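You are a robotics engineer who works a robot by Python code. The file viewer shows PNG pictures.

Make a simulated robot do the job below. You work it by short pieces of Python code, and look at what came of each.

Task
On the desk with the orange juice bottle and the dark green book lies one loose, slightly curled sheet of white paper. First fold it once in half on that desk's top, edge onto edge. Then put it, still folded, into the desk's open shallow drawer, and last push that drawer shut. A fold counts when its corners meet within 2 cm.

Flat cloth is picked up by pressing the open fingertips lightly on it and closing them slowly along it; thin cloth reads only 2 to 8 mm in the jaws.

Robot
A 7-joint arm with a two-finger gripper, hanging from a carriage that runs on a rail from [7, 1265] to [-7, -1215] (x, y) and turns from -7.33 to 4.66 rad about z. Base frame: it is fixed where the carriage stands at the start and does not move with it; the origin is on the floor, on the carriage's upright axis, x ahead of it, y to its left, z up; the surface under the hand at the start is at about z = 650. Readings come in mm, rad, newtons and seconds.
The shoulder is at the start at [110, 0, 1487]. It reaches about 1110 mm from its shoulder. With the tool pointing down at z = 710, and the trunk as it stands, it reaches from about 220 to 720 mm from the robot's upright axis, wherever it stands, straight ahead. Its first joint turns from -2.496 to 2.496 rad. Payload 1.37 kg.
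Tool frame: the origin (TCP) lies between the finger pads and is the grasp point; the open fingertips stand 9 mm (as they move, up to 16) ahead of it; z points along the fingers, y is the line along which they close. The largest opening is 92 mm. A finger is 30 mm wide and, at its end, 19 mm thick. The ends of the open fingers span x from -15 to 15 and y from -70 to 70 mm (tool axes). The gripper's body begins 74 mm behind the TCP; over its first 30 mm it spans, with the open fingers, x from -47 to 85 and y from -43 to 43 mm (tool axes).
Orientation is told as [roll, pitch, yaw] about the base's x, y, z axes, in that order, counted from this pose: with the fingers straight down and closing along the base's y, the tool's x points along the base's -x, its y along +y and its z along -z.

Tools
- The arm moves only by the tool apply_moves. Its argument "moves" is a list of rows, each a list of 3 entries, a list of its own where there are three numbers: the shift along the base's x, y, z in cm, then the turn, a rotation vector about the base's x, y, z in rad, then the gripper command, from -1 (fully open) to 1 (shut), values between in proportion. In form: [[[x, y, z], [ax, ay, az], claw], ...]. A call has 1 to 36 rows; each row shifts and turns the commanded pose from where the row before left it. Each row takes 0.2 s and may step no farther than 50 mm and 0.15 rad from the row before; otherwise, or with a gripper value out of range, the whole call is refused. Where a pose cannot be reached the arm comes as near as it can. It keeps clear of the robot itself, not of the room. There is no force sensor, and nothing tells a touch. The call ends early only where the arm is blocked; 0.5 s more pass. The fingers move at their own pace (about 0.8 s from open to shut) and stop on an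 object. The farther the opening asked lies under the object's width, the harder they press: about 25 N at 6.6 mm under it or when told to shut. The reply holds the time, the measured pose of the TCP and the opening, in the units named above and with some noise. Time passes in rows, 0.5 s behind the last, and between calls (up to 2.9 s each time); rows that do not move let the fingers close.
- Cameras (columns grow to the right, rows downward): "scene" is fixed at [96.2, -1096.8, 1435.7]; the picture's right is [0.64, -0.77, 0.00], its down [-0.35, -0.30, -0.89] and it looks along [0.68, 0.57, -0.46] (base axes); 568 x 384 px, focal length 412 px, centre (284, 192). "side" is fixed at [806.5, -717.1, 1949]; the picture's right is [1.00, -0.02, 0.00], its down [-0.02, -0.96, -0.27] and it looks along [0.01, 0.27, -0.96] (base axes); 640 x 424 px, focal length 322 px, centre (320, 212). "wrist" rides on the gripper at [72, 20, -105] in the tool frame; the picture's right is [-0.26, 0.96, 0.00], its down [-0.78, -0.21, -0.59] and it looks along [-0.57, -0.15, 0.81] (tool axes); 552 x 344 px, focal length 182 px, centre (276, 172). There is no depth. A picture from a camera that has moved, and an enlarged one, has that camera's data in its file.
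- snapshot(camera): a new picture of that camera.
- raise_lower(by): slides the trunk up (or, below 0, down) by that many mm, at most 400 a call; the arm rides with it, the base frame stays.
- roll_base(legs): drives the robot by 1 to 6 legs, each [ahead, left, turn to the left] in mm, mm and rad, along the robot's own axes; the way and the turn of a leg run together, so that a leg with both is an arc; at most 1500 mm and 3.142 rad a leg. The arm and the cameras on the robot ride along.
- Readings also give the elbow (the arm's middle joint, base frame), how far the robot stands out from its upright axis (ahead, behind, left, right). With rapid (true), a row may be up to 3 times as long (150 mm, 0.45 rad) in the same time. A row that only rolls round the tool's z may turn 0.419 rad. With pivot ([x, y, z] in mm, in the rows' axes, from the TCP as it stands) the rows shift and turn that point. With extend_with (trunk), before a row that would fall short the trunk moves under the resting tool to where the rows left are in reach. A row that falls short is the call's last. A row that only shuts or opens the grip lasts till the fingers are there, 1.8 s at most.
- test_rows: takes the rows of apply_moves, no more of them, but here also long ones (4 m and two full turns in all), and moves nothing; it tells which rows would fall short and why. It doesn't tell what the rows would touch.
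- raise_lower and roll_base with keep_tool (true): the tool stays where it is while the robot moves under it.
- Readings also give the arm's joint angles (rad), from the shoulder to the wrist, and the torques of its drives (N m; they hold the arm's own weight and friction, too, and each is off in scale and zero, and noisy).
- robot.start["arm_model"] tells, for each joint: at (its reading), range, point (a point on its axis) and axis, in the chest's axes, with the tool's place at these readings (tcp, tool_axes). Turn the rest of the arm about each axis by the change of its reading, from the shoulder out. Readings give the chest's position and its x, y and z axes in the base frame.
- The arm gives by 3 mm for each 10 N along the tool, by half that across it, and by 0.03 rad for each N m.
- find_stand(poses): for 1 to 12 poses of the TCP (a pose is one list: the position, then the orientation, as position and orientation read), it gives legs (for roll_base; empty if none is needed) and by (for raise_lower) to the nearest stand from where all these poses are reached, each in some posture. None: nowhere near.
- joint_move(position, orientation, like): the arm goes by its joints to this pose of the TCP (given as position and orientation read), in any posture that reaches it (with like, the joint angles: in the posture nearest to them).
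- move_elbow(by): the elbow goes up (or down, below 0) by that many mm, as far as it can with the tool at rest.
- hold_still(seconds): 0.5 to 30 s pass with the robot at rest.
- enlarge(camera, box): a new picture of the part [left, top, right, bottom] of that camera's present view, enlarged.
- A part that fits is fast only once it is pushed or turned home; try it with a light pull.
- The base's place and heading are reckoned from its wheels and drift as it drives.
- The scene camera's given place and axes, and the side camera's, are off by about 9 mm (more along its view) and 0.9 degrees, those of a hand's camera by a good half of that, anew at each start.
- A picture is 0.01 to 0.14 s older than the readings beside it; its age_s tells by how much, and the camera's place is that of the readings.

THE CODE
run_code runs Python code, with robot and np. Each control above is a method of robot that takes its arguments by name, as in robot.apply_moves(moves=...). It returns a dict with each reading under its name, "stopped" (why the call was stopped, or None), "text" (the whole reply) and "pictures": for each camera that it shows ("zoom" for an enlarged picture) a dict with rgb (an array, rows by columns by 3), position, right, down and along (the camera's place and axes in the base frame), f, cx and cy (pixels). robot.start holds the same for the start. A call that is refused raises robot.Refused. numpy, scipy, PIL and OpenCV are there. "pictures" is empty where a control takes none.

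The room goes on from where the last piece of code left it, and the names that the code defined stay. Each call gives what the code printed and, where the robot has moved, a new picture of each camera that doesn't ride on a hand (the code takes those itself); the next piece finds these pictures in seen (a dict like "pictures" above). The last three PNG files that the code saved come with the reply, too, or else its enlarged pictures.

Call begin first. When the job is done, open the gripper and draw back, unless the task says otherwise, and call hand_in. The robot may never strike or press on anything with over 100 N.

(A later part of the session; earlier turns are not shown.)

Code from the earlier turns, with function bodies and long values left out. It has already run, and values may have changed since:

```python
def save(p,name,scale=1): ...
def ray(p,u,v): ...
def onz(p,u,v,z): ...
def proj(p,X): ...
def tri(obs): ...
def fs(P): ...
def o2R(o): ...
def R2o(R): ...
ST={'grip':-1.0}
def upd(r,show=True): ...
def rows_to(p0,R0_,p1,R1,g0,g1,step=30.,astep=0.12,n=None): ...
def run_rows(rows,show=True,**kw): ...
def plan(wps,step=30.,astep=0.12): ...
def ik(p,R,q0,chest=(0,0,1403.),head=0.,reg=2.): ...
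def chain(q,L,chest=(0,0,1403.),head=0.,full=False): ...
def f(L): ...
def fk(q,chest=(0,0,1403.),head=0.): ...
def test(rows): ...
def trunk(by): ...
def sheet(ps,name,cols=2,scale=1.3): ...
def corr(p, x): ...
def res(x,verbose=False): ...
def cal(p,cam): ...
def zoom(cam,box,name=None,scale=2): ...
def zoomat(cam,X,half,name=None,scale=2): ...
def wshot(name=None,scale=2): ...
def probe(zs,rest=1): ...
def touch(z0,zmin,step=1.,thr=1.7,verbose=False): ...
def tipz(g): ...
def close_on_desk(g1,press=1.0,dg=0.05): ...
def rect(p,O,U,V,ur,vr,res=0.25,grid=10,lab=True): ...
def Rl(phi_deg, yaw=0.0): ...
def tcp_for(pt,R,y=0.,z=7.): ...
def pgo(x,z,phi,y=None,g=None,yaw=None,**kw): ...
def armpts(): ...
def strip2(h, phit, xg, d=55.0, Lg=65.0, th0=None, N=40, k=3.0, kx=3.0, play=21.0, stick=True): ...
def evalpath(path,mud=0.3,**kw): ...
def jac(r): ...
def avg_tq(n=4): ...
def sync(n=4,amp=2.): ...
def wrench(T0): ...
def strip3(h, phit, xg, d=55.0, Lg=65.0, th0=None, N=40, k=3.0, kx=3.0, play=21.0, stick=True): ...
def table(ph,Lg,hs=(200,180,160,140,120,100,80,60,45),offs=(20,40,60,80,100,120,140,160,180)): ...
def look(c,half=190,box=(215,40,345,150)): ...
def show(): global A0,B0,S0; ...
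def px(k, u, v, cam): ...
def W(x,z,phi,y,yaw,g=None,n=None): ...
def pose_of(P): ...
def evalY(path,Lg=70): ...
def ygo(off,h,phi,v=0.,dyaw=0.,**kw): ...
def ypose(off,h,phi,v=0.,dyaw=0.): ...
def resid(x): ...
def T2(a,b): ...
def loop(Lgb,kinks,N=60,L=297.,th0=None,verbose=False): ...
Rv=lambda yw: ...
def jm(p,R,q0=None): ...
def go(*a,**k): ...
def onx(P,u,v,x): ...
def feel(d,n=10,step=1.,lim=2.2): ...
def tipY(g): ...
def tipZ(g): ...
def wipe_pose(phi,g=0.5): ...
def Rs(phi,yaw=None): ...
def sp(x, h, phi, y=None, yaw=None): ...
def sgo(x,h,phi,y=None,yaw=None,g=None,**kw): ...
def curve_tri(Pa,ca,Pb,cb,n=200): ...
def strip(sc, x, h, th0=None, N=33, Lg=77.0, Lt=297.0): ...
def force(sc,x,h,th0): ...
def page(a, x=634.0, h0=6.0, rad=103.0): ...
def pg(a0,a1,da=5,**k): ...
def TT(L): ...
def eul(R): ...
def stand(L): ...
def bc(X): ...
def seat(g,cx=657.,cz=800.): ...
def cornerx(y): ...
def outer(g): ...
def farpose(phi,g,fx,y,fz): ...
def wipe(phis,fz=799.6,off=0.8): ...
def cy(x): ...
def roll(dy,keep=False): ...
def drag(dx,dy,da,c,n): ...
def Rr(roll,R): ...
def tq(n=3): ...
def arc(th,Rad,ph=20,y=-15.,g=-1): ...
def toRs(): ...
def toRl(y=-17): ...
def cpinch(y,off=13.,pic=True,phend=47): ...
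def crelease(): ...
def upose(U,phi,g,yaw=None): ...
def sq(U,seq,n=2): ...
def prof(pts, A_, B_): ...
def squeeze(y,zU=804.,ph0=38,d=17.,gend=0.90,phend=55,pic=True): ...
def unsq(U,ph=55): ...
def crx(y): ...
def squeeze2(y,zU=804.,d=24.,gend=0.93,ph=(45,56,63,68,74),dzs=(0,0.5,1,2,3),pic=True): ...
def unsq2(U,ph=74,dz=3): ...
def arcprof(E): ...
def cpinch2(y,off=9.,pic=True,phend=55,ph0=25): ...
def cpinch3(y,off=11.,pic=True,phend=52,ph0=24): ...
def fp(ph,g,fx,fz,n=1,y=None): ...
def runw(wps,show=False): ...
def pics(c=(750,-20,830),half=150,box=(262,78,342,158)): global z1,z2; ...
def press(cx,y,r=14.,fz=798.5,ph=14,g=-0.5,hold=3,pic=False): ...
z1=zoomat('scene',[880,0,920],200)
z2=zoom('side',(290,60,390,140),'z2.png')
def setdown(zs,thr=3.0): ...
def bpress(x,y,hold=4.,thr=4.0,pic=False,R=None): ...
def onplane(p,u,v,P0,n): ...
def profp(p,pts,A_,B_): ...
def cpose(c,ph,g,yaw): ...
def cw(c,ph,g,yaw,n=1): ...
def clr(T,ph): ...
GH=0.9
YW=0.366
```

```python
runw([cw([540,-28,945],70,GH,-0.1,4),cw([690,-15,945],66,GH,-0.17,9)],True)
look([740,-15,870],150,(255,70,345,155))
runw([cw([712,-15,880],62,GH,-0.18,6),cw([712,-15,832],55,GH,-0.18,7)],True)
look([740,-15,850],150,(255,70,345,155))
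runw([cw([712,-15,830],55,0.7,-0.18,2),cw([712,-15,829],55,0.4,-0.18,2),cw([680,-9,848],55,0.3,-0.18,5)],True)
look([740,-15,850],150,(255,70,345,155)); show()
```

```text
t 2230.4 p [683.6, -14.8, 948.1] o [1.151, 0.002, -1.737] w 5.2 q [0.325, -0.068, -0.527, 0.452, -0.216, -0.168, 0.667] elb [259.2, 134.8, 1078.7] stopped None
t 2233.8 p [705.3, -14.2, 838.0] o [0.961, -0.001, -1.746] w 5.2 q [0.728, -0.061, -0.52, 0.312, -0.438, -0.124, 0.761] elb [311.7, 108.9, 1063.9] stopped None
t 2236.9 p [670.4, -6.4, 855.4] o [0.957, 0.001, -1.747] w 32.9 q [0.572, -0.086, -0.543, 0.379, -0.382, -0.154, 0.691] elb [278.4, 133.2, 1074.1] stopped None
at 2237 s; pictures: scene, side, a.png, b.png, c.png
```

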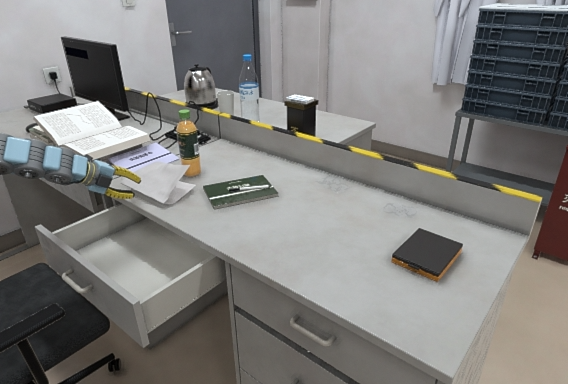

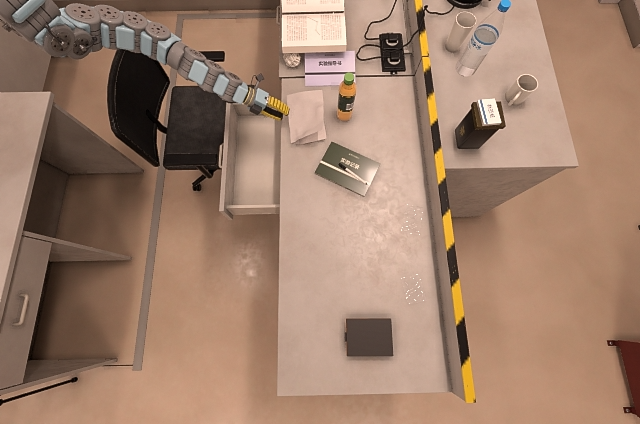

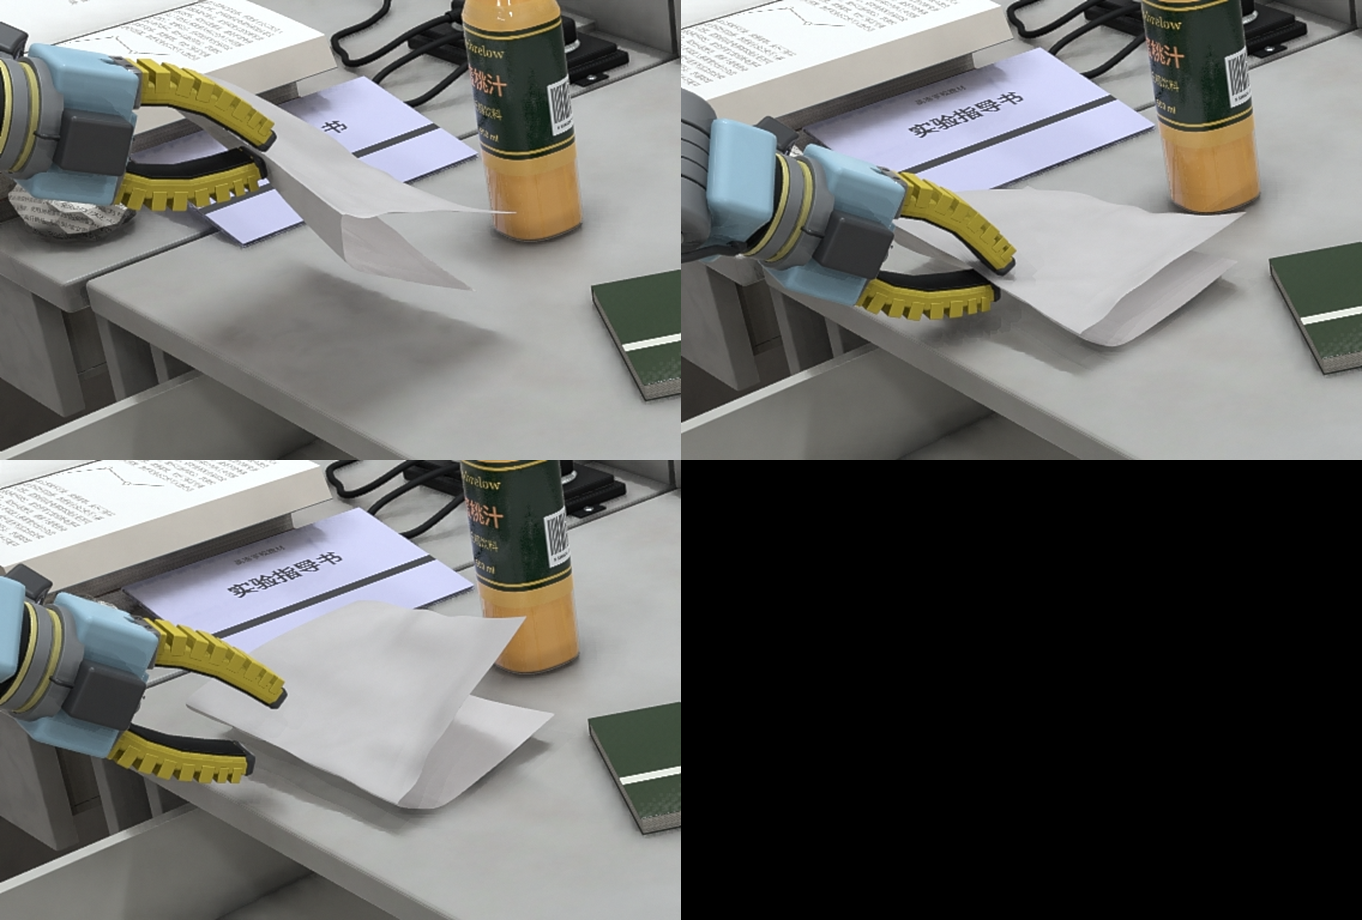

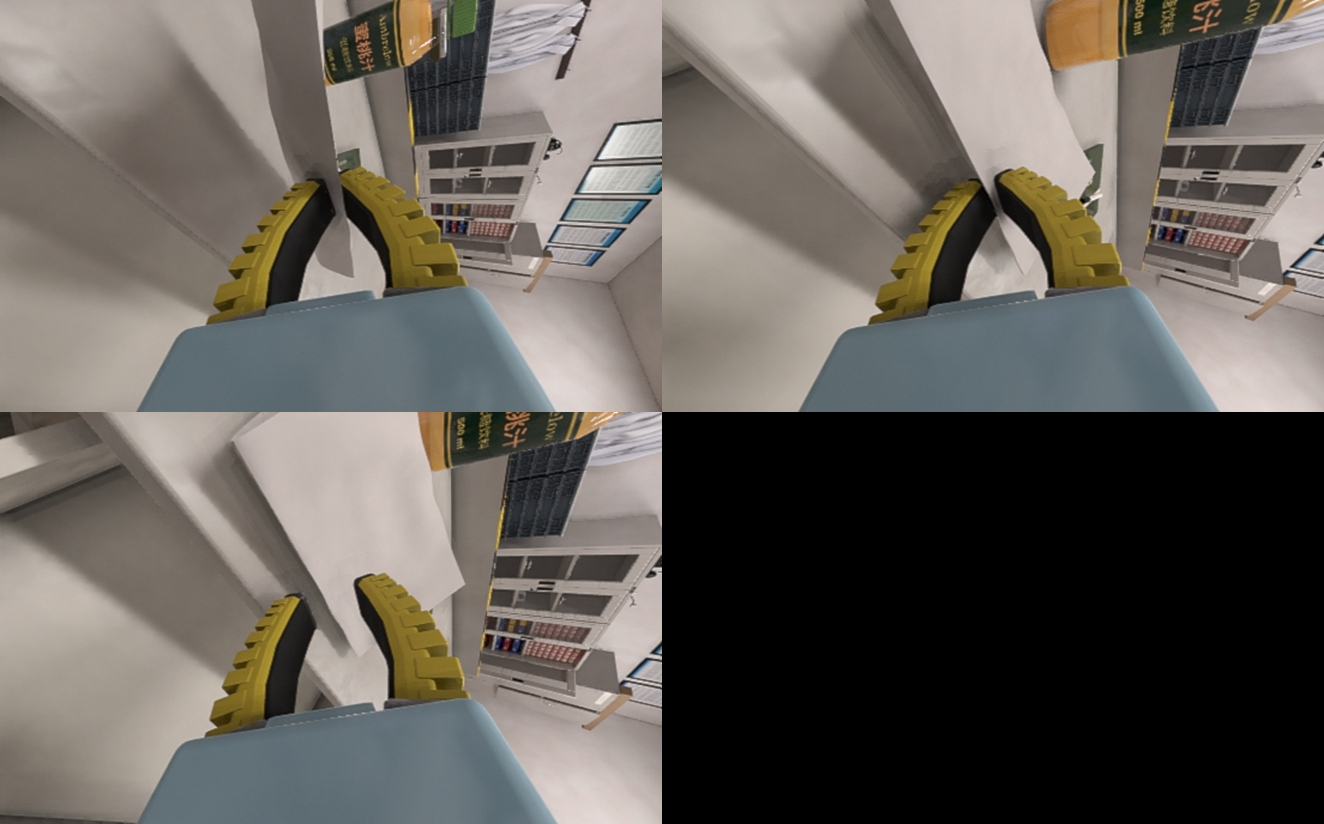

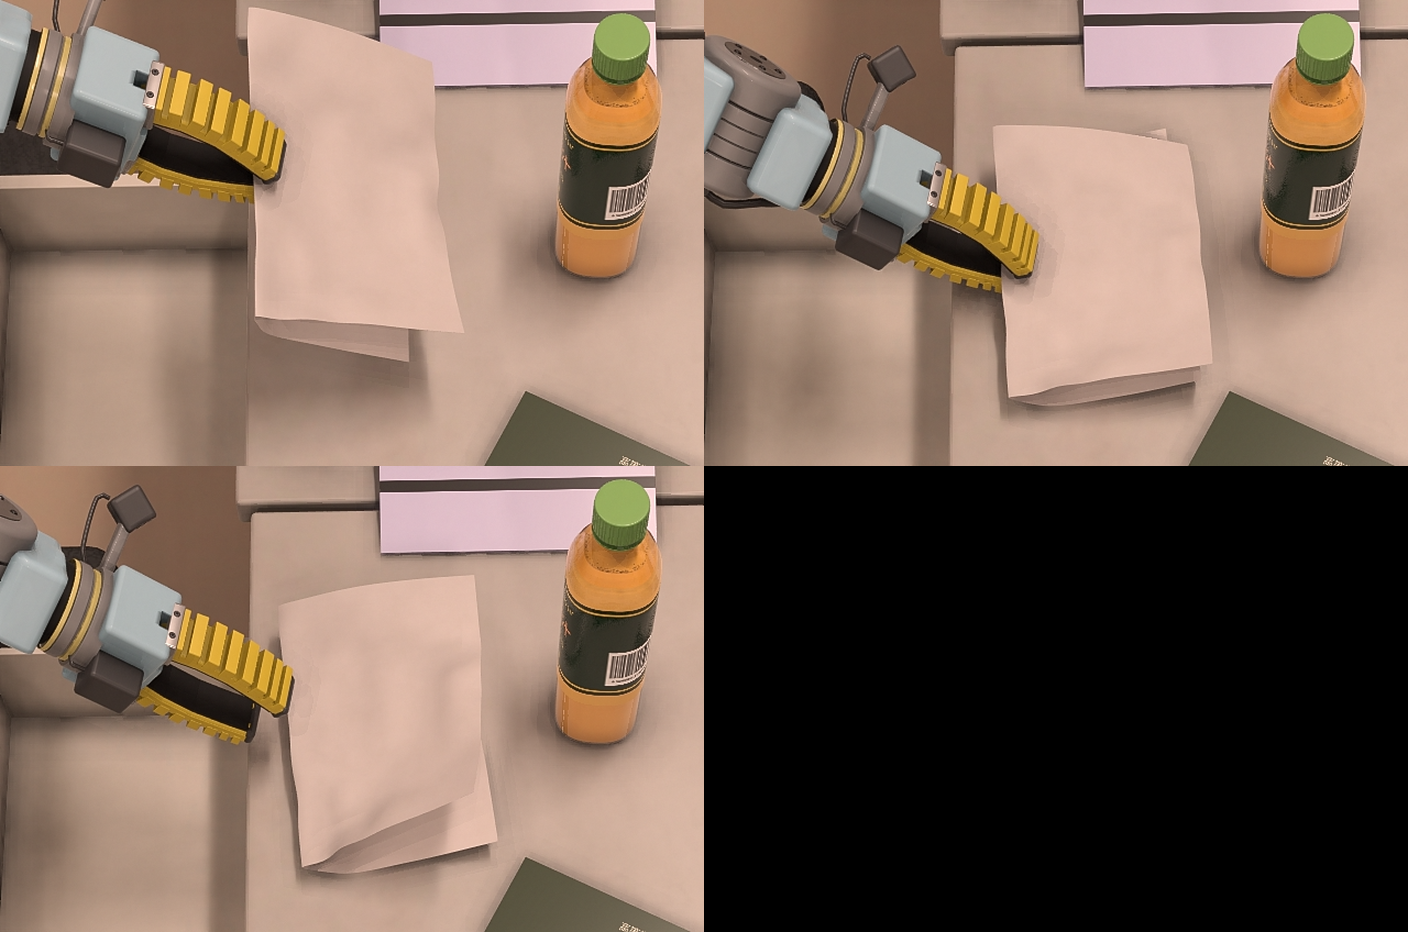

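```python
go([610,-10,910],show=False)
toRl(-10)
pics((770,-10,830),125,(272,82,337,152))
```

```text
like [-0.07 -0.12 -0.01  0.63 -0.05 -0.41  1.6 ] 0.0
t 2242.1 p [569.2, -9.8, 975.8] o [0.958, 0.001, -1.572] w 39.7 q [-0.082, -0.117, -0.049, 0.634, -0.079, -0.407, 1.539] elb [154.2, -2.6, 1024.8] stopped None
sync [ 1.   -0.15 -0.75] [0.361 0.45  0.585] [0. 0. 0.]
at 2244 s; pictures: scene, side, z1.png, z2.png
```

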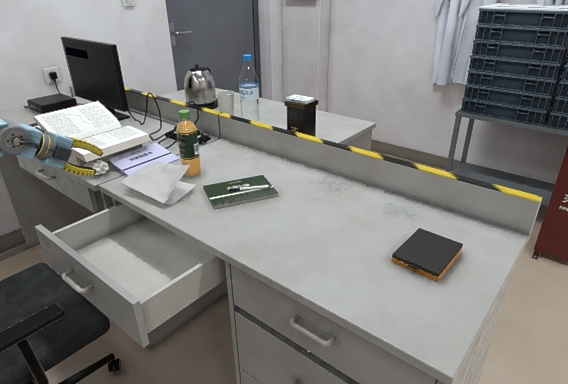

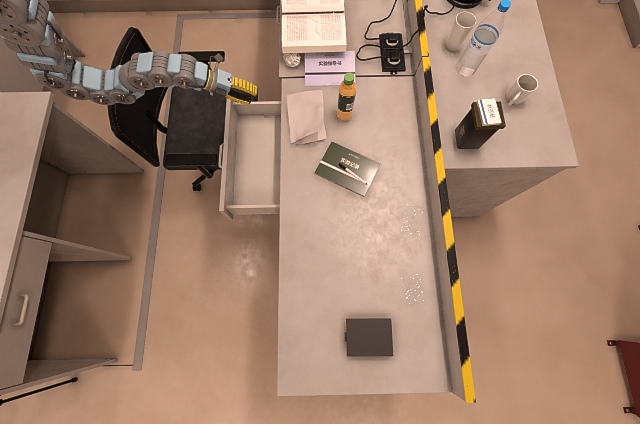

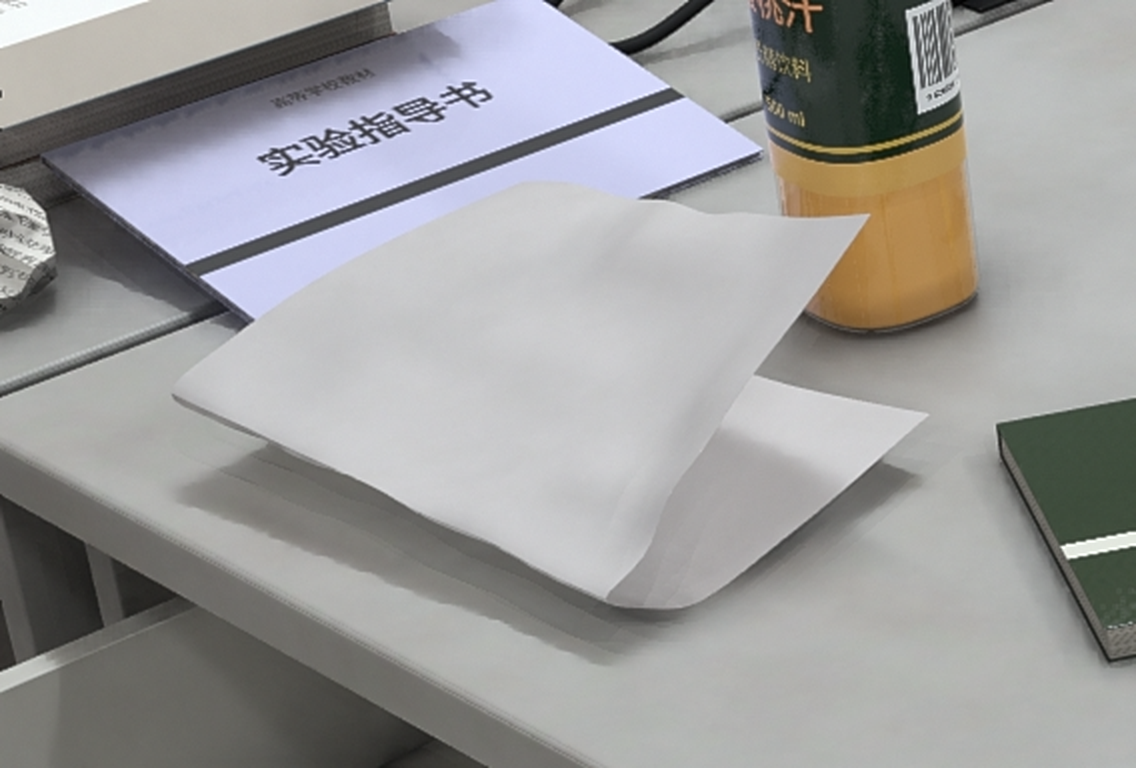

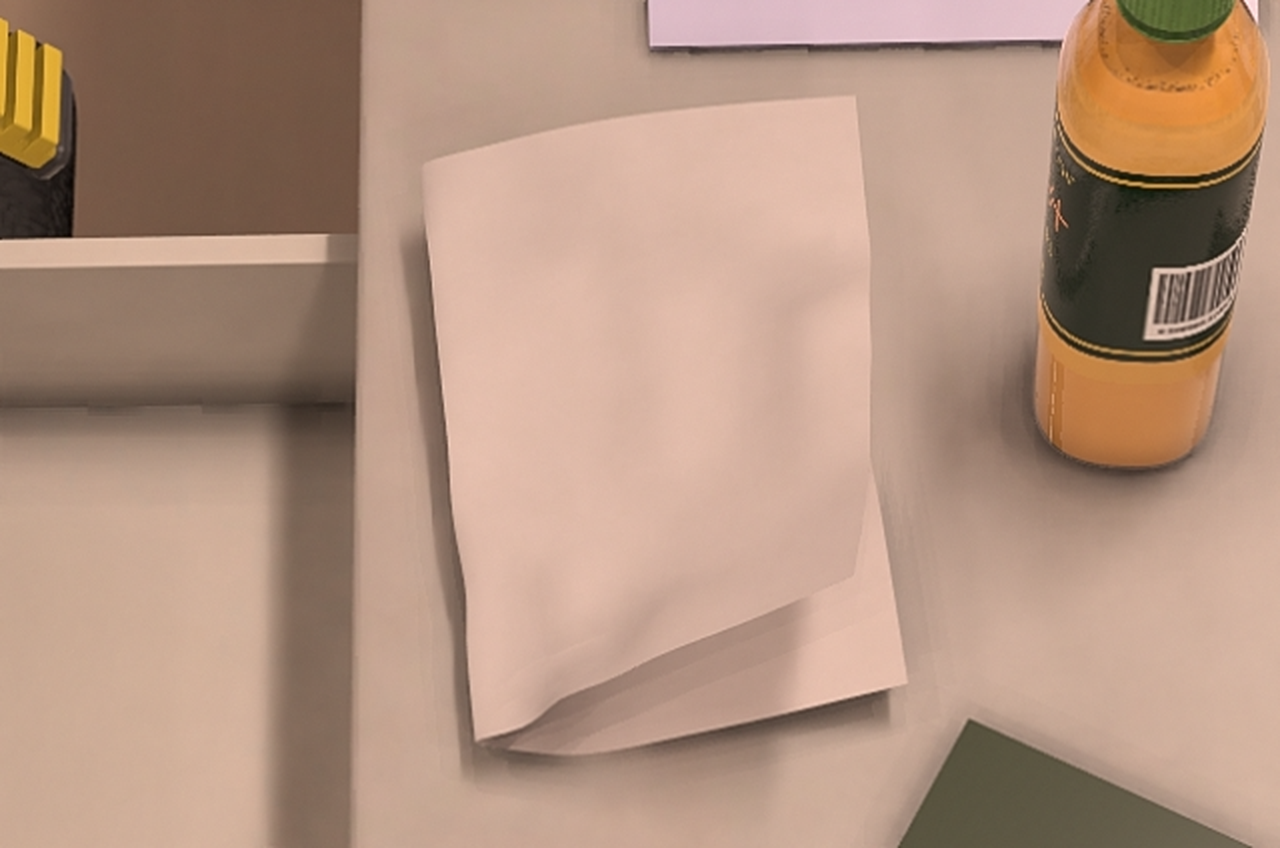

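```python
P=TT([((869,214),(853,577)),((929,414),(907,683)),((528,181),(856,97)),((606,599),(475,740)),((174,394),(424,165))])
E=curve_tri(z1,[(606,599),(630,574),(648,547),(660,515),(675,487),(710,438),(760,368),(815,297),(869,214)],z2,[(475,740),(525,726),(565,697),(615,677),(665,654),(730,627),(790,603),(853,577)])
arcprof(E); print(E[:,3].round(1))
E=curve_tri(z1,[(606,601),(630,607),(660,609),(690,605),(730,582),(790,534),(860,474),(929,414)],z2,[(475,741),(525,751),(580,755),(640,746),(730,724),(820,703),(907,683)])
arcprof(E); print(E[:,3].round(1))
E=curve_tri(z1,[(174,396),(270,443),(350,476),(420,514),(490,543),(606,599)],z2,[(424,165),(435,300),(448,450),(466,590),(475,740)]); print(E.round(1))
```

```text
[[ 823.6 -109.4  898.8    0.8]
 [ 841.7 -102.6  819.3    0. ]
 [ 830.6   91.3  853.9    0.6]
 [ 702.6 -118.5  817.6    0.6]
 [ 686.8   87.1  829.5    0.4]]
[ 702.6 -118.5  817.6] 0.0 
[ 719.3 -119.3  828.1] 19.7 32
[ 732.8 -115.6  839.5] 37.8 40
[ 749.3 -115.8  852.1] 58.6 37
[ 765.4 -113.4  861.3] 77.3 30
[ 786.  -111.   872.6] 100.9 29
[ 804.7 -110.2  885. ] 123.3 34
[ 823.6 -109.4  898.8] 146.7 36
[0.6 0.  0.  0.2 0.  0.  0.  0.8]
[ 702.5 -118.5  816.9] 0.0 
[ 717.7 -117.1  807.1] 18.1 -33
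[ 735.  -115.7  800.9] 36.6 -20
[ 754.7 -113.5  801.9] 56.4 3
[ 784.2 -108.7  806.3] 86.6 8
[ 813.5 -105.1  812.2] 116.7 11
[ 841.7 -102.6  819.3] 145.9 14
[0.6 0.2 0.  0.  0.  0.2 0. ]
[[ 686.8   87.6  828.6    0.6]
 [ 690.    38.3  825.8    0. ]
 [ 694.1  -16.5  823.9    0.2]
 [ 699.7  -65.6  819.9    0.2]
 [ 702.4 -118.4  817.9    0. ]]
at 2244 s; pictures: none, as the robot has not moved
```

```python
Y=-15.; DY=0.07
go(*farpose(25,-0.7,717,Y,885),g=-0.7,show=False)
runw([fp(25,-0.7,717,845,3),fp(25,-0.7,718,830,2),fp(25,-0.7,720,815,3),fp(25,-0.7,721,806,3),fp(25,-0.7,721,803.5,1)],True)
look([730,-15,830],130,(255,80,335,155))
DY=0.0
runw([fp(30,-0.55,700,803.5,5),fp(36,-0.3,680,803.5,5),fp(43,0.0,668,803.5,3)],True)
look([700,-15,830],130,(245,80,325,155)); show()
```

```text
t 2248.7 p [672.1, -14.6, 794.8] o [0.435, -0.003, -1.504] w 79.0 q [0.016, 0.079, -0.03, 0.386, -0.017, -0.447, 1.468] elb [334.5, -13.5, 1022.7] stopped None
t 2252.3 p [638.7, -14.8, 798.1] o [0.751, -0.006, -1.579] w 46.4 q [-0.007, -0.014, -0.033, 0.431, -0.054, -0.309, 1.545] elb [240.2, -5.2, 986.5] stopped None
at 2252 s; pictures: scene, side, a.png, b.png, c.png
```

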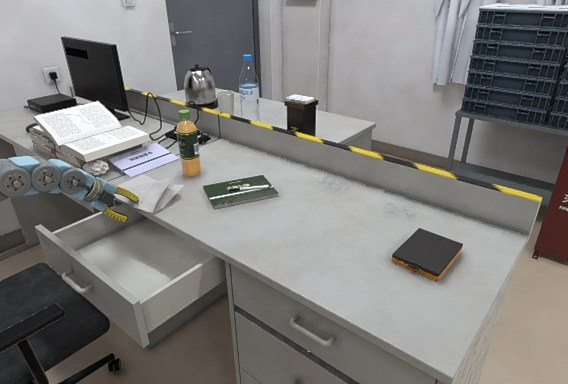

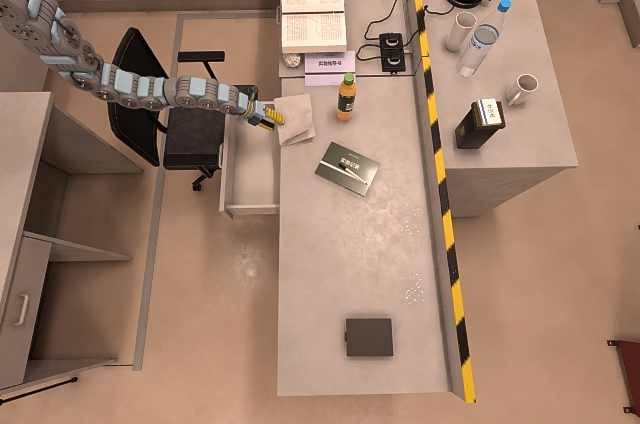

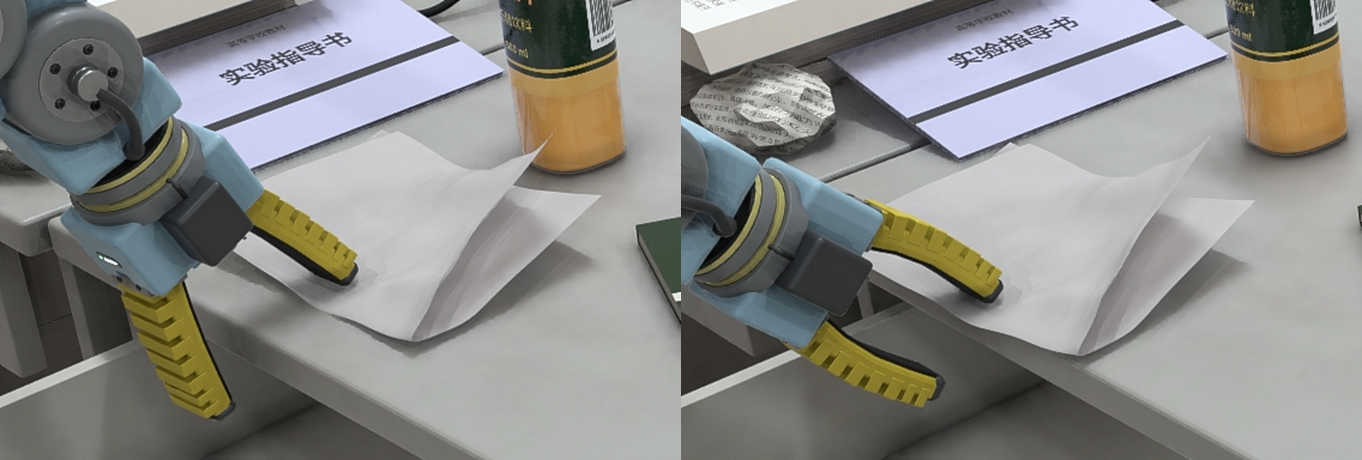

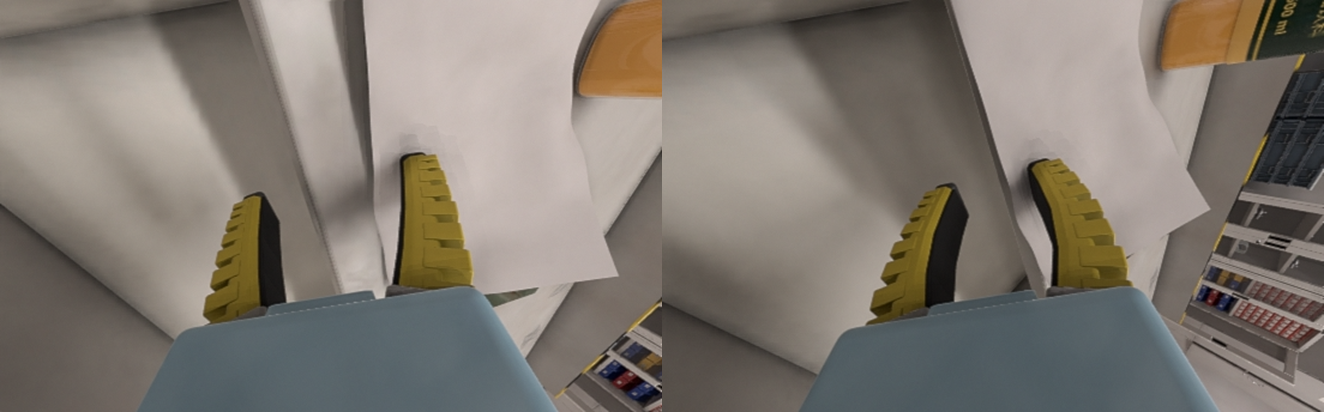

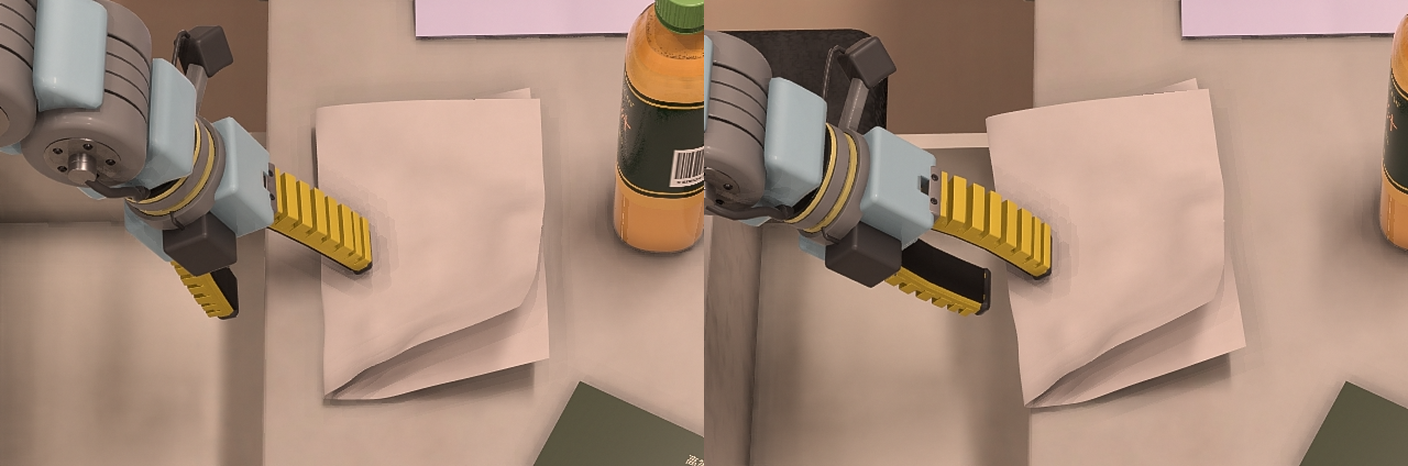

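```python
DY=0.08
runw([fp(46,0.1,667,803,2),fp(53,0.25,664,803,2),fp(60,0.45,662,803.5,2),fp(66,0.6,660,805,2),fp(70,0.74,657,808,2)],True)
look([680,-15,830],130,(240,80,320,155))
GH=0.74
T=ST['cp']+ST['cR'][:,2]*tipZ(GH); print(T)
runw([cw(T+[-8,0,8],70,GH,0.04,3),cw([600,-25,830],70,GH,-0.02,5),cw([545,-30,850],72,GH,-0.03,5),cw([515,-30,900],75,GH,-0.03,5)],True)
look([590,-30,880],140,(215,75,295,155)); show()
pics((590,-30,870),140,(215,75,295,155))
```

```text
t 2254.9 p [643.8, -15.5, 804.7] o [1.222, -0.002, -1.5] w 13.7 q [-0.11, -0.037, 0.065, 0.347, 0.283, -0.019, 1.417] elb [190.0, -46.0, 958.8] stopped None
[654.477 -14.211 801.046]
t 2260.3 p [504.5, -29.8, 902.7] o [1.307, 0.003, -1.605] w 13.7 q [0.03, -0.199, -0.026, 0.522, 0.204, -0.063, 1.316] elb [34.5, -3.9, 993.0] stopped None
at 2260 s; pictures: scene, side, c.png, z1.png, z2.png
```

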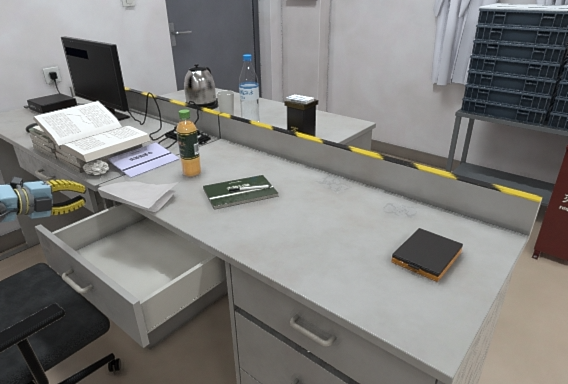

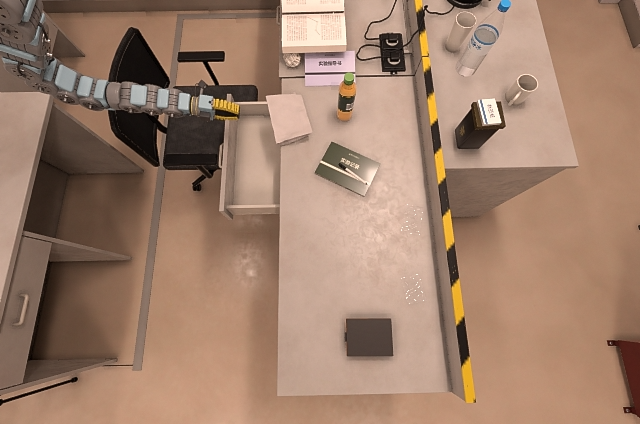

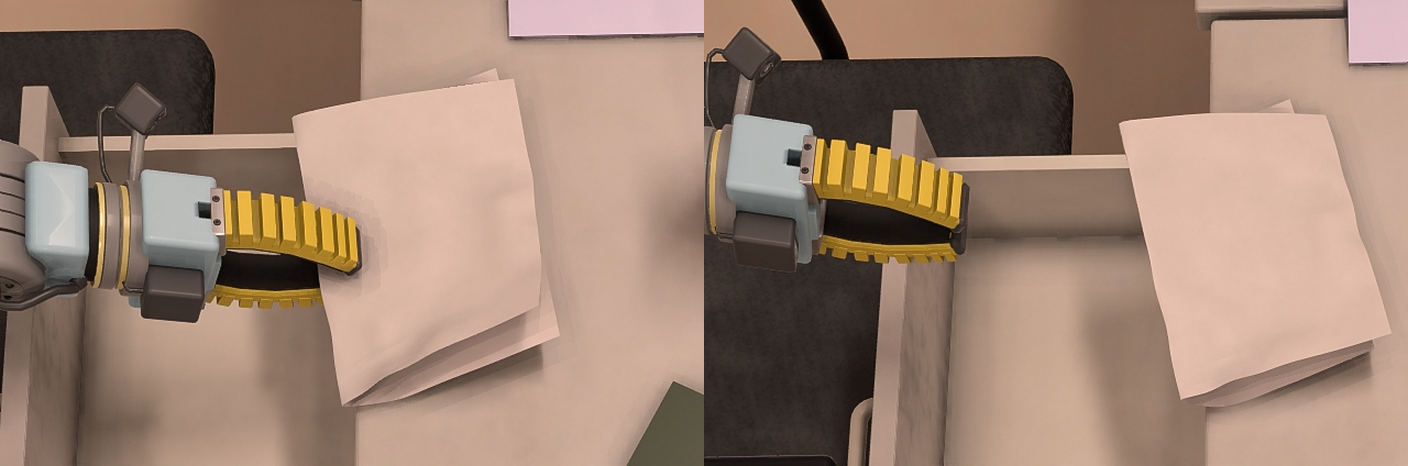

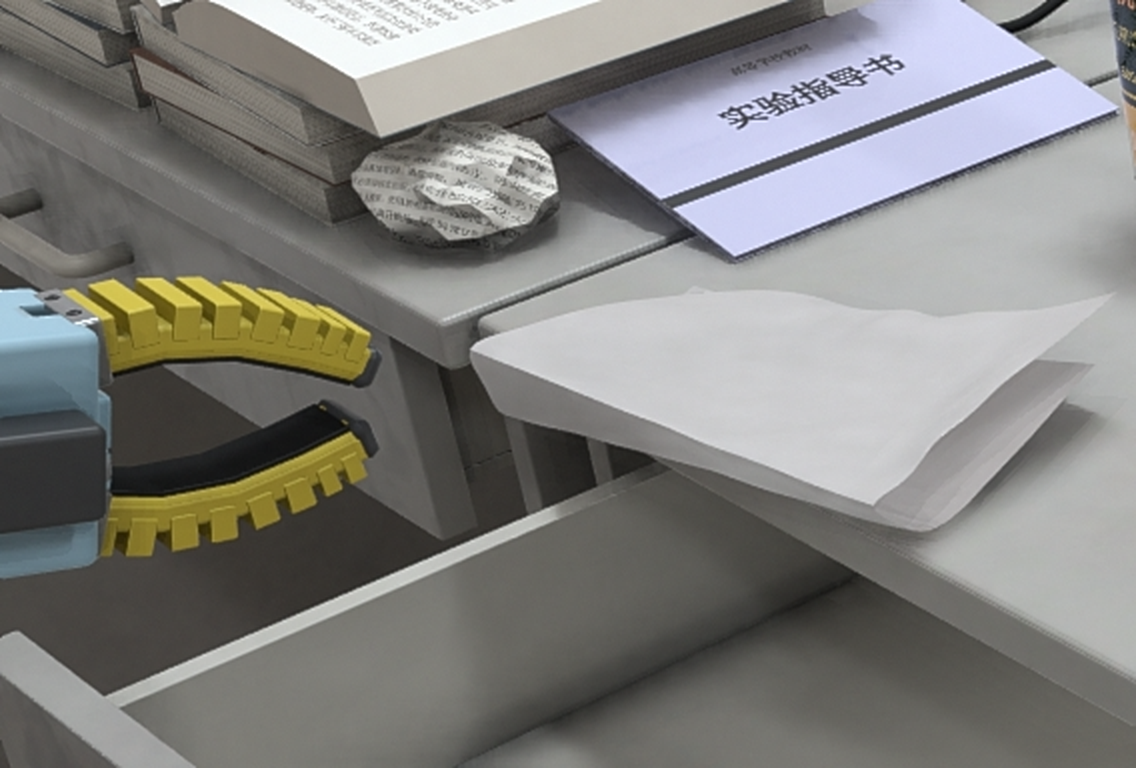

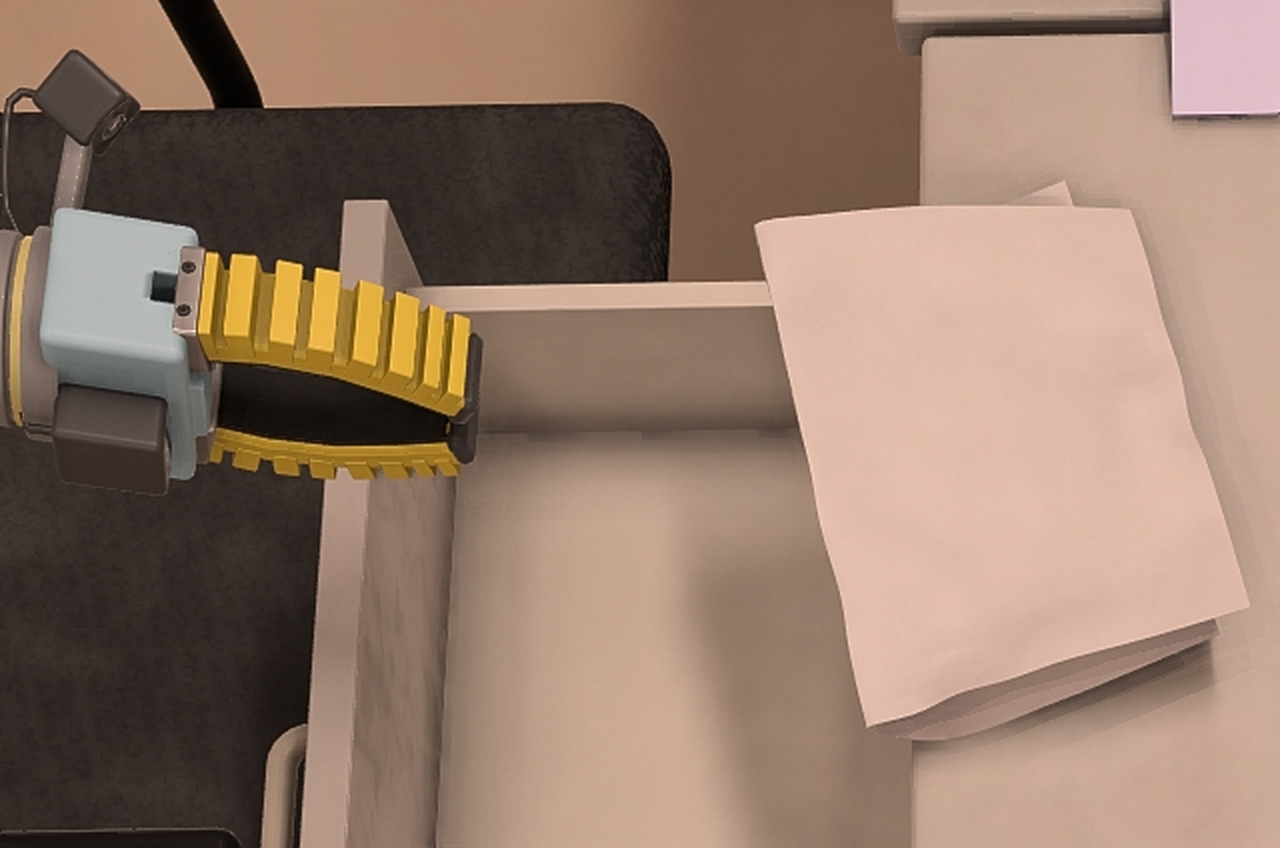

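```python
P=TT([((471,352),(756,224)),((873,505),(868,726)),((1115,293),(1249,605)),((1092,364),(1218,632)),((792,291),(1131,210)),((698,287),(1065,181))])
print(np.linalg.norm(P[2]-P[3]),np.linalg.norm(P[4]-P[5]))
E=curve_tri(z1,[(471,352),(560,385),(660,425),(760,465),(873,505)],z2,[(756,224),(785,350),(815,480),(842,600),(868,726)]); print(E.round(1))
```

```text
[[ 605.5   78.   842.3    0.2]
 [ 647.6 -122.9  826.1    0. ]
 [ 787.6  -89.6  847.7    0.4]
 [ 775.6  -84.2  819.     0.2]
 [ 748.8   98.5  808.9   12.4]
 [ 720.1  112.6  815.5    1.4]]
31.572931444514342 32.65057426753772
[[ 605.5   78.   842.3    0.2]
 [ 616.6   26.4  838.2    0. ]
 [ 627.7  -25.2  832.9    0.4]
 [ 637.6  -72.5  828.3    0.4]
 [ 647.6 -122.9  826.1    0. ]]
at 2260 s; pictures: none, as the robot has not moved
```

```python
YW=0.206; T=np.array([648,-19,820.]); a=Rl(57,YW)[:,2]
runw([cw(T-a*70,57,0.35,YW,None)]); runw([cw(T-a*30,57,0.35,YW,4),cw(T,57,0.35,YW,6)],True)
look([680,-15,830],120,(240,80,320,155))
GH=0.92
runw([cw(T,57,0.55,YW,1),cw(T,57,0.7,YW,1),cw(T,57,0.82,YW,1),cw(T,57,GH,YW,3)],True)
look([680,-15,830],120,(240,80,320,155))
runw([cw(T+[15,0,25],60,GH,0.12,4),cw(T+[30,0,90],62,GH,0.0,7)],True)
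look([700,-15,870],140,(245,70,335,150)); show()
```

```text
t 2264.1 p [637.1, -21.7, 827.5] o [0.997, -0.003, -1.37] w 31.3 q [-0.122, -0.047, 0.185, 0.421, 0.461, -0.182, 1.452] elb [206.3, -98.0, 987.8] stopped None
t 2265.5 p [641.3, -17.5, 825.9] o [0.999, -0.006, -1.369] w 4.0 q [-0.129, -0.042, 0.183, 0.415, 0.464, -0.178, 1.447] elb [209.9, -95.2, 987.0] stopped None
t 2268.6 p [670.0, -20.1, 914.2] o [1.08, 0.001, -1.571] w 4.0 q [0.007, -0.037, -0.033, 0.485, 0.005, -0.248, 1.491] elb [220.8, -8.5, 994.6] stopped None
at 2269 s; pictures: scene, side, a.png, b.png, c.png
```

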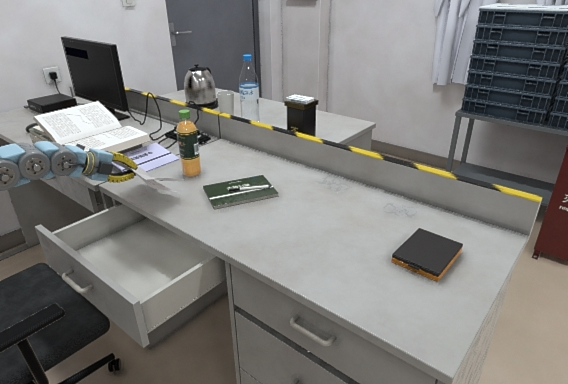

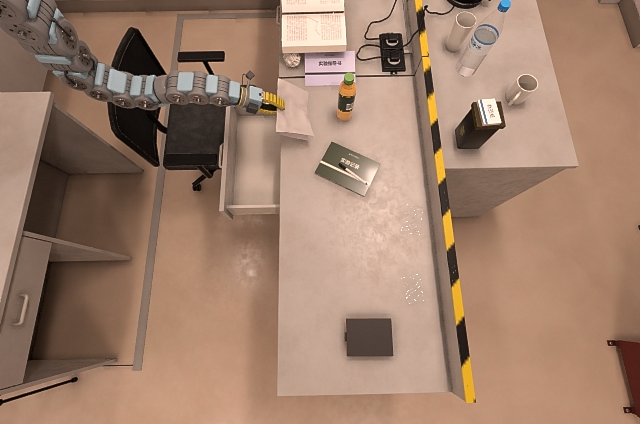

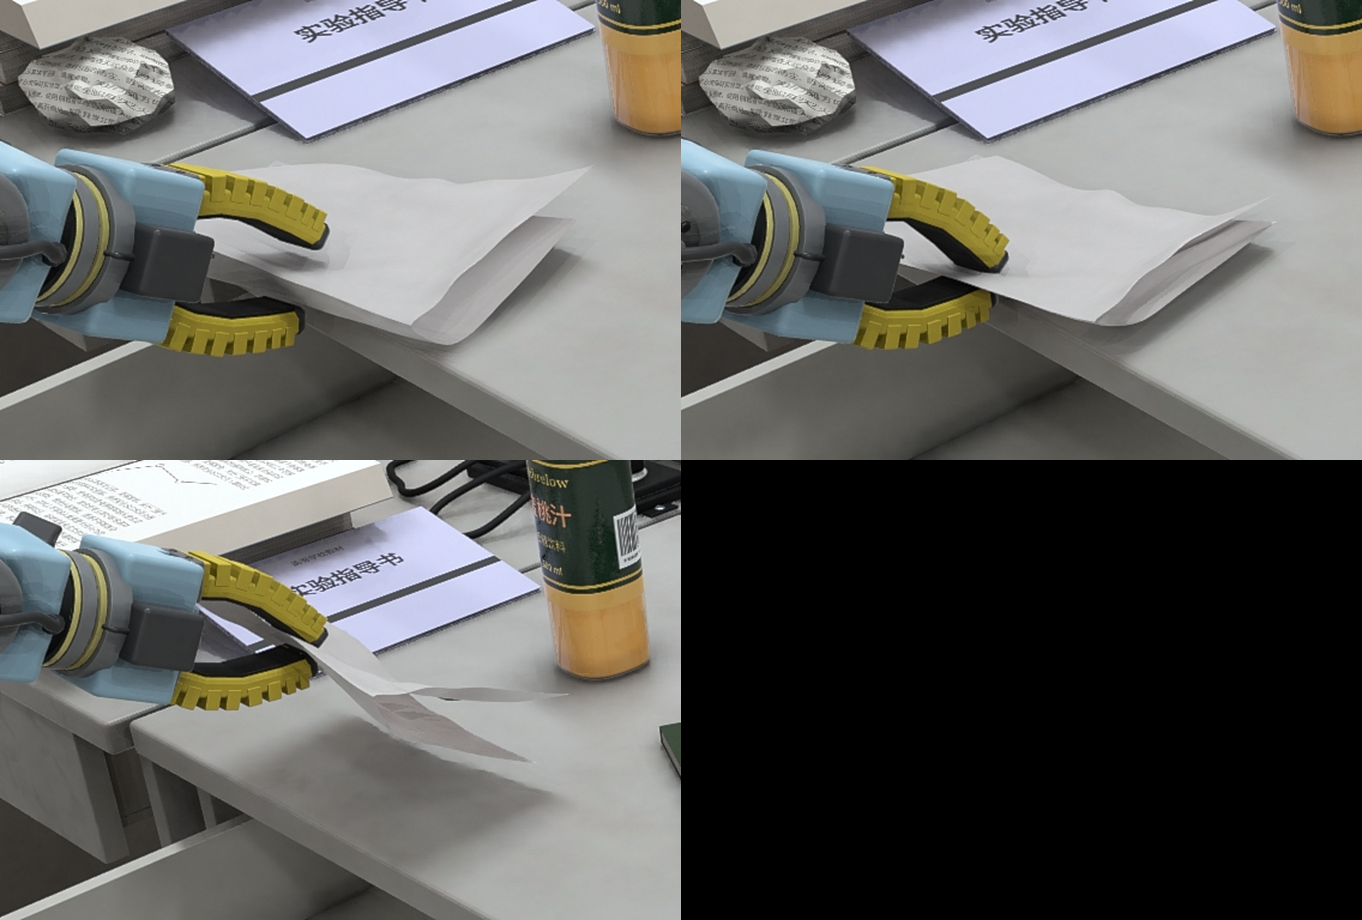

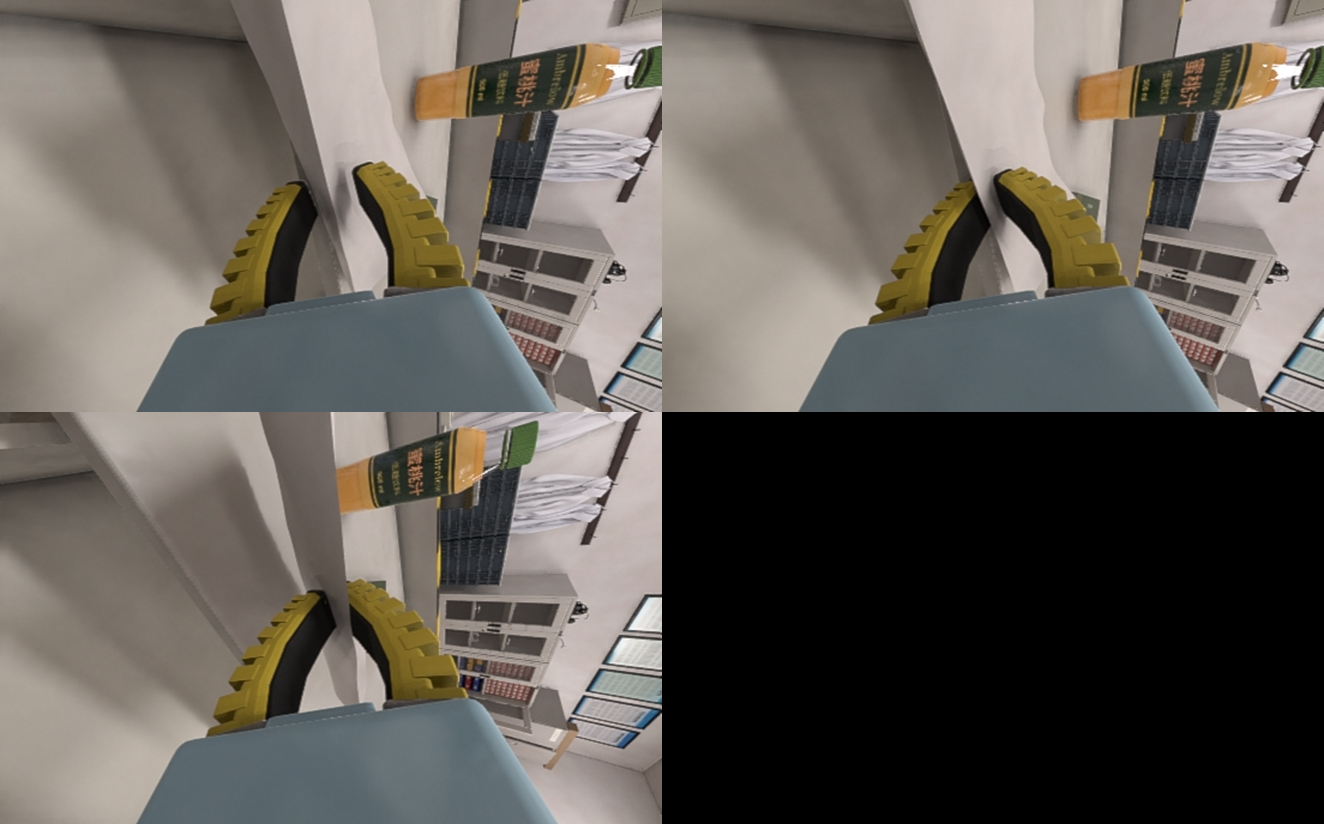

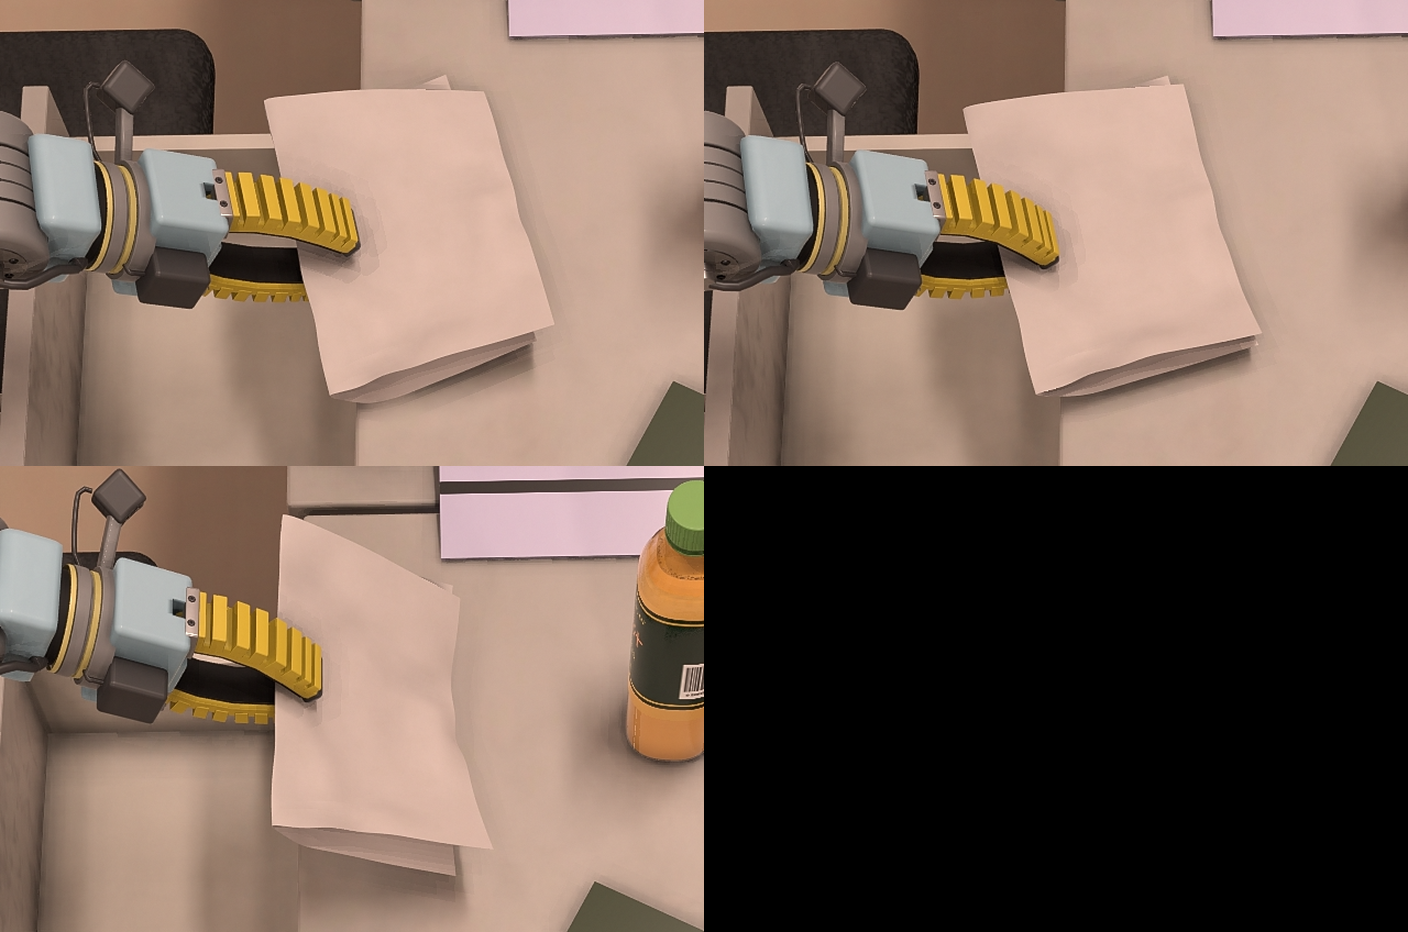

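```python
r=robot.raise_lower(by=110); upd(r); ST['cp']=ST['cp']+[0,0,110]; print(r['chest position'],ST['cp'],ST['p'])
print(test(plan([cw([670,-30,975],8,GH,0.,14)])))
runw([cw([670,-30,975],8,GH,0.,14)],True)
look([680,-30,920],170,(235,55,335,150)); show()
```

```text
t 2271.3 p [669.6, -20.0, 1022.8] o [1.085, 0.001, -1.569] w 4.0 q [0.007, -0.037, -0.035, 0.485, 0.003, -0.25, 1.489] elb [221.3, -8.9, 1108.6] stopped None
[-0.4, -17.8, 1568.3] [ 670.495  -19.    1023.991] [ 669.6  -20.  1022.8]
every row is in reach
t 2274.7 p [669.3, -31.7, 983.1] o [0.142, -0.003, -1.569] w 4.0 q [0.026, 0.145, -0.035, 0.408, -0.066, -0.641, 1.517] elb [410.5, -16.7, 1188.9] stopped None
at 2276 s; pictures: scene, side, a.png, b.png, c.png
```

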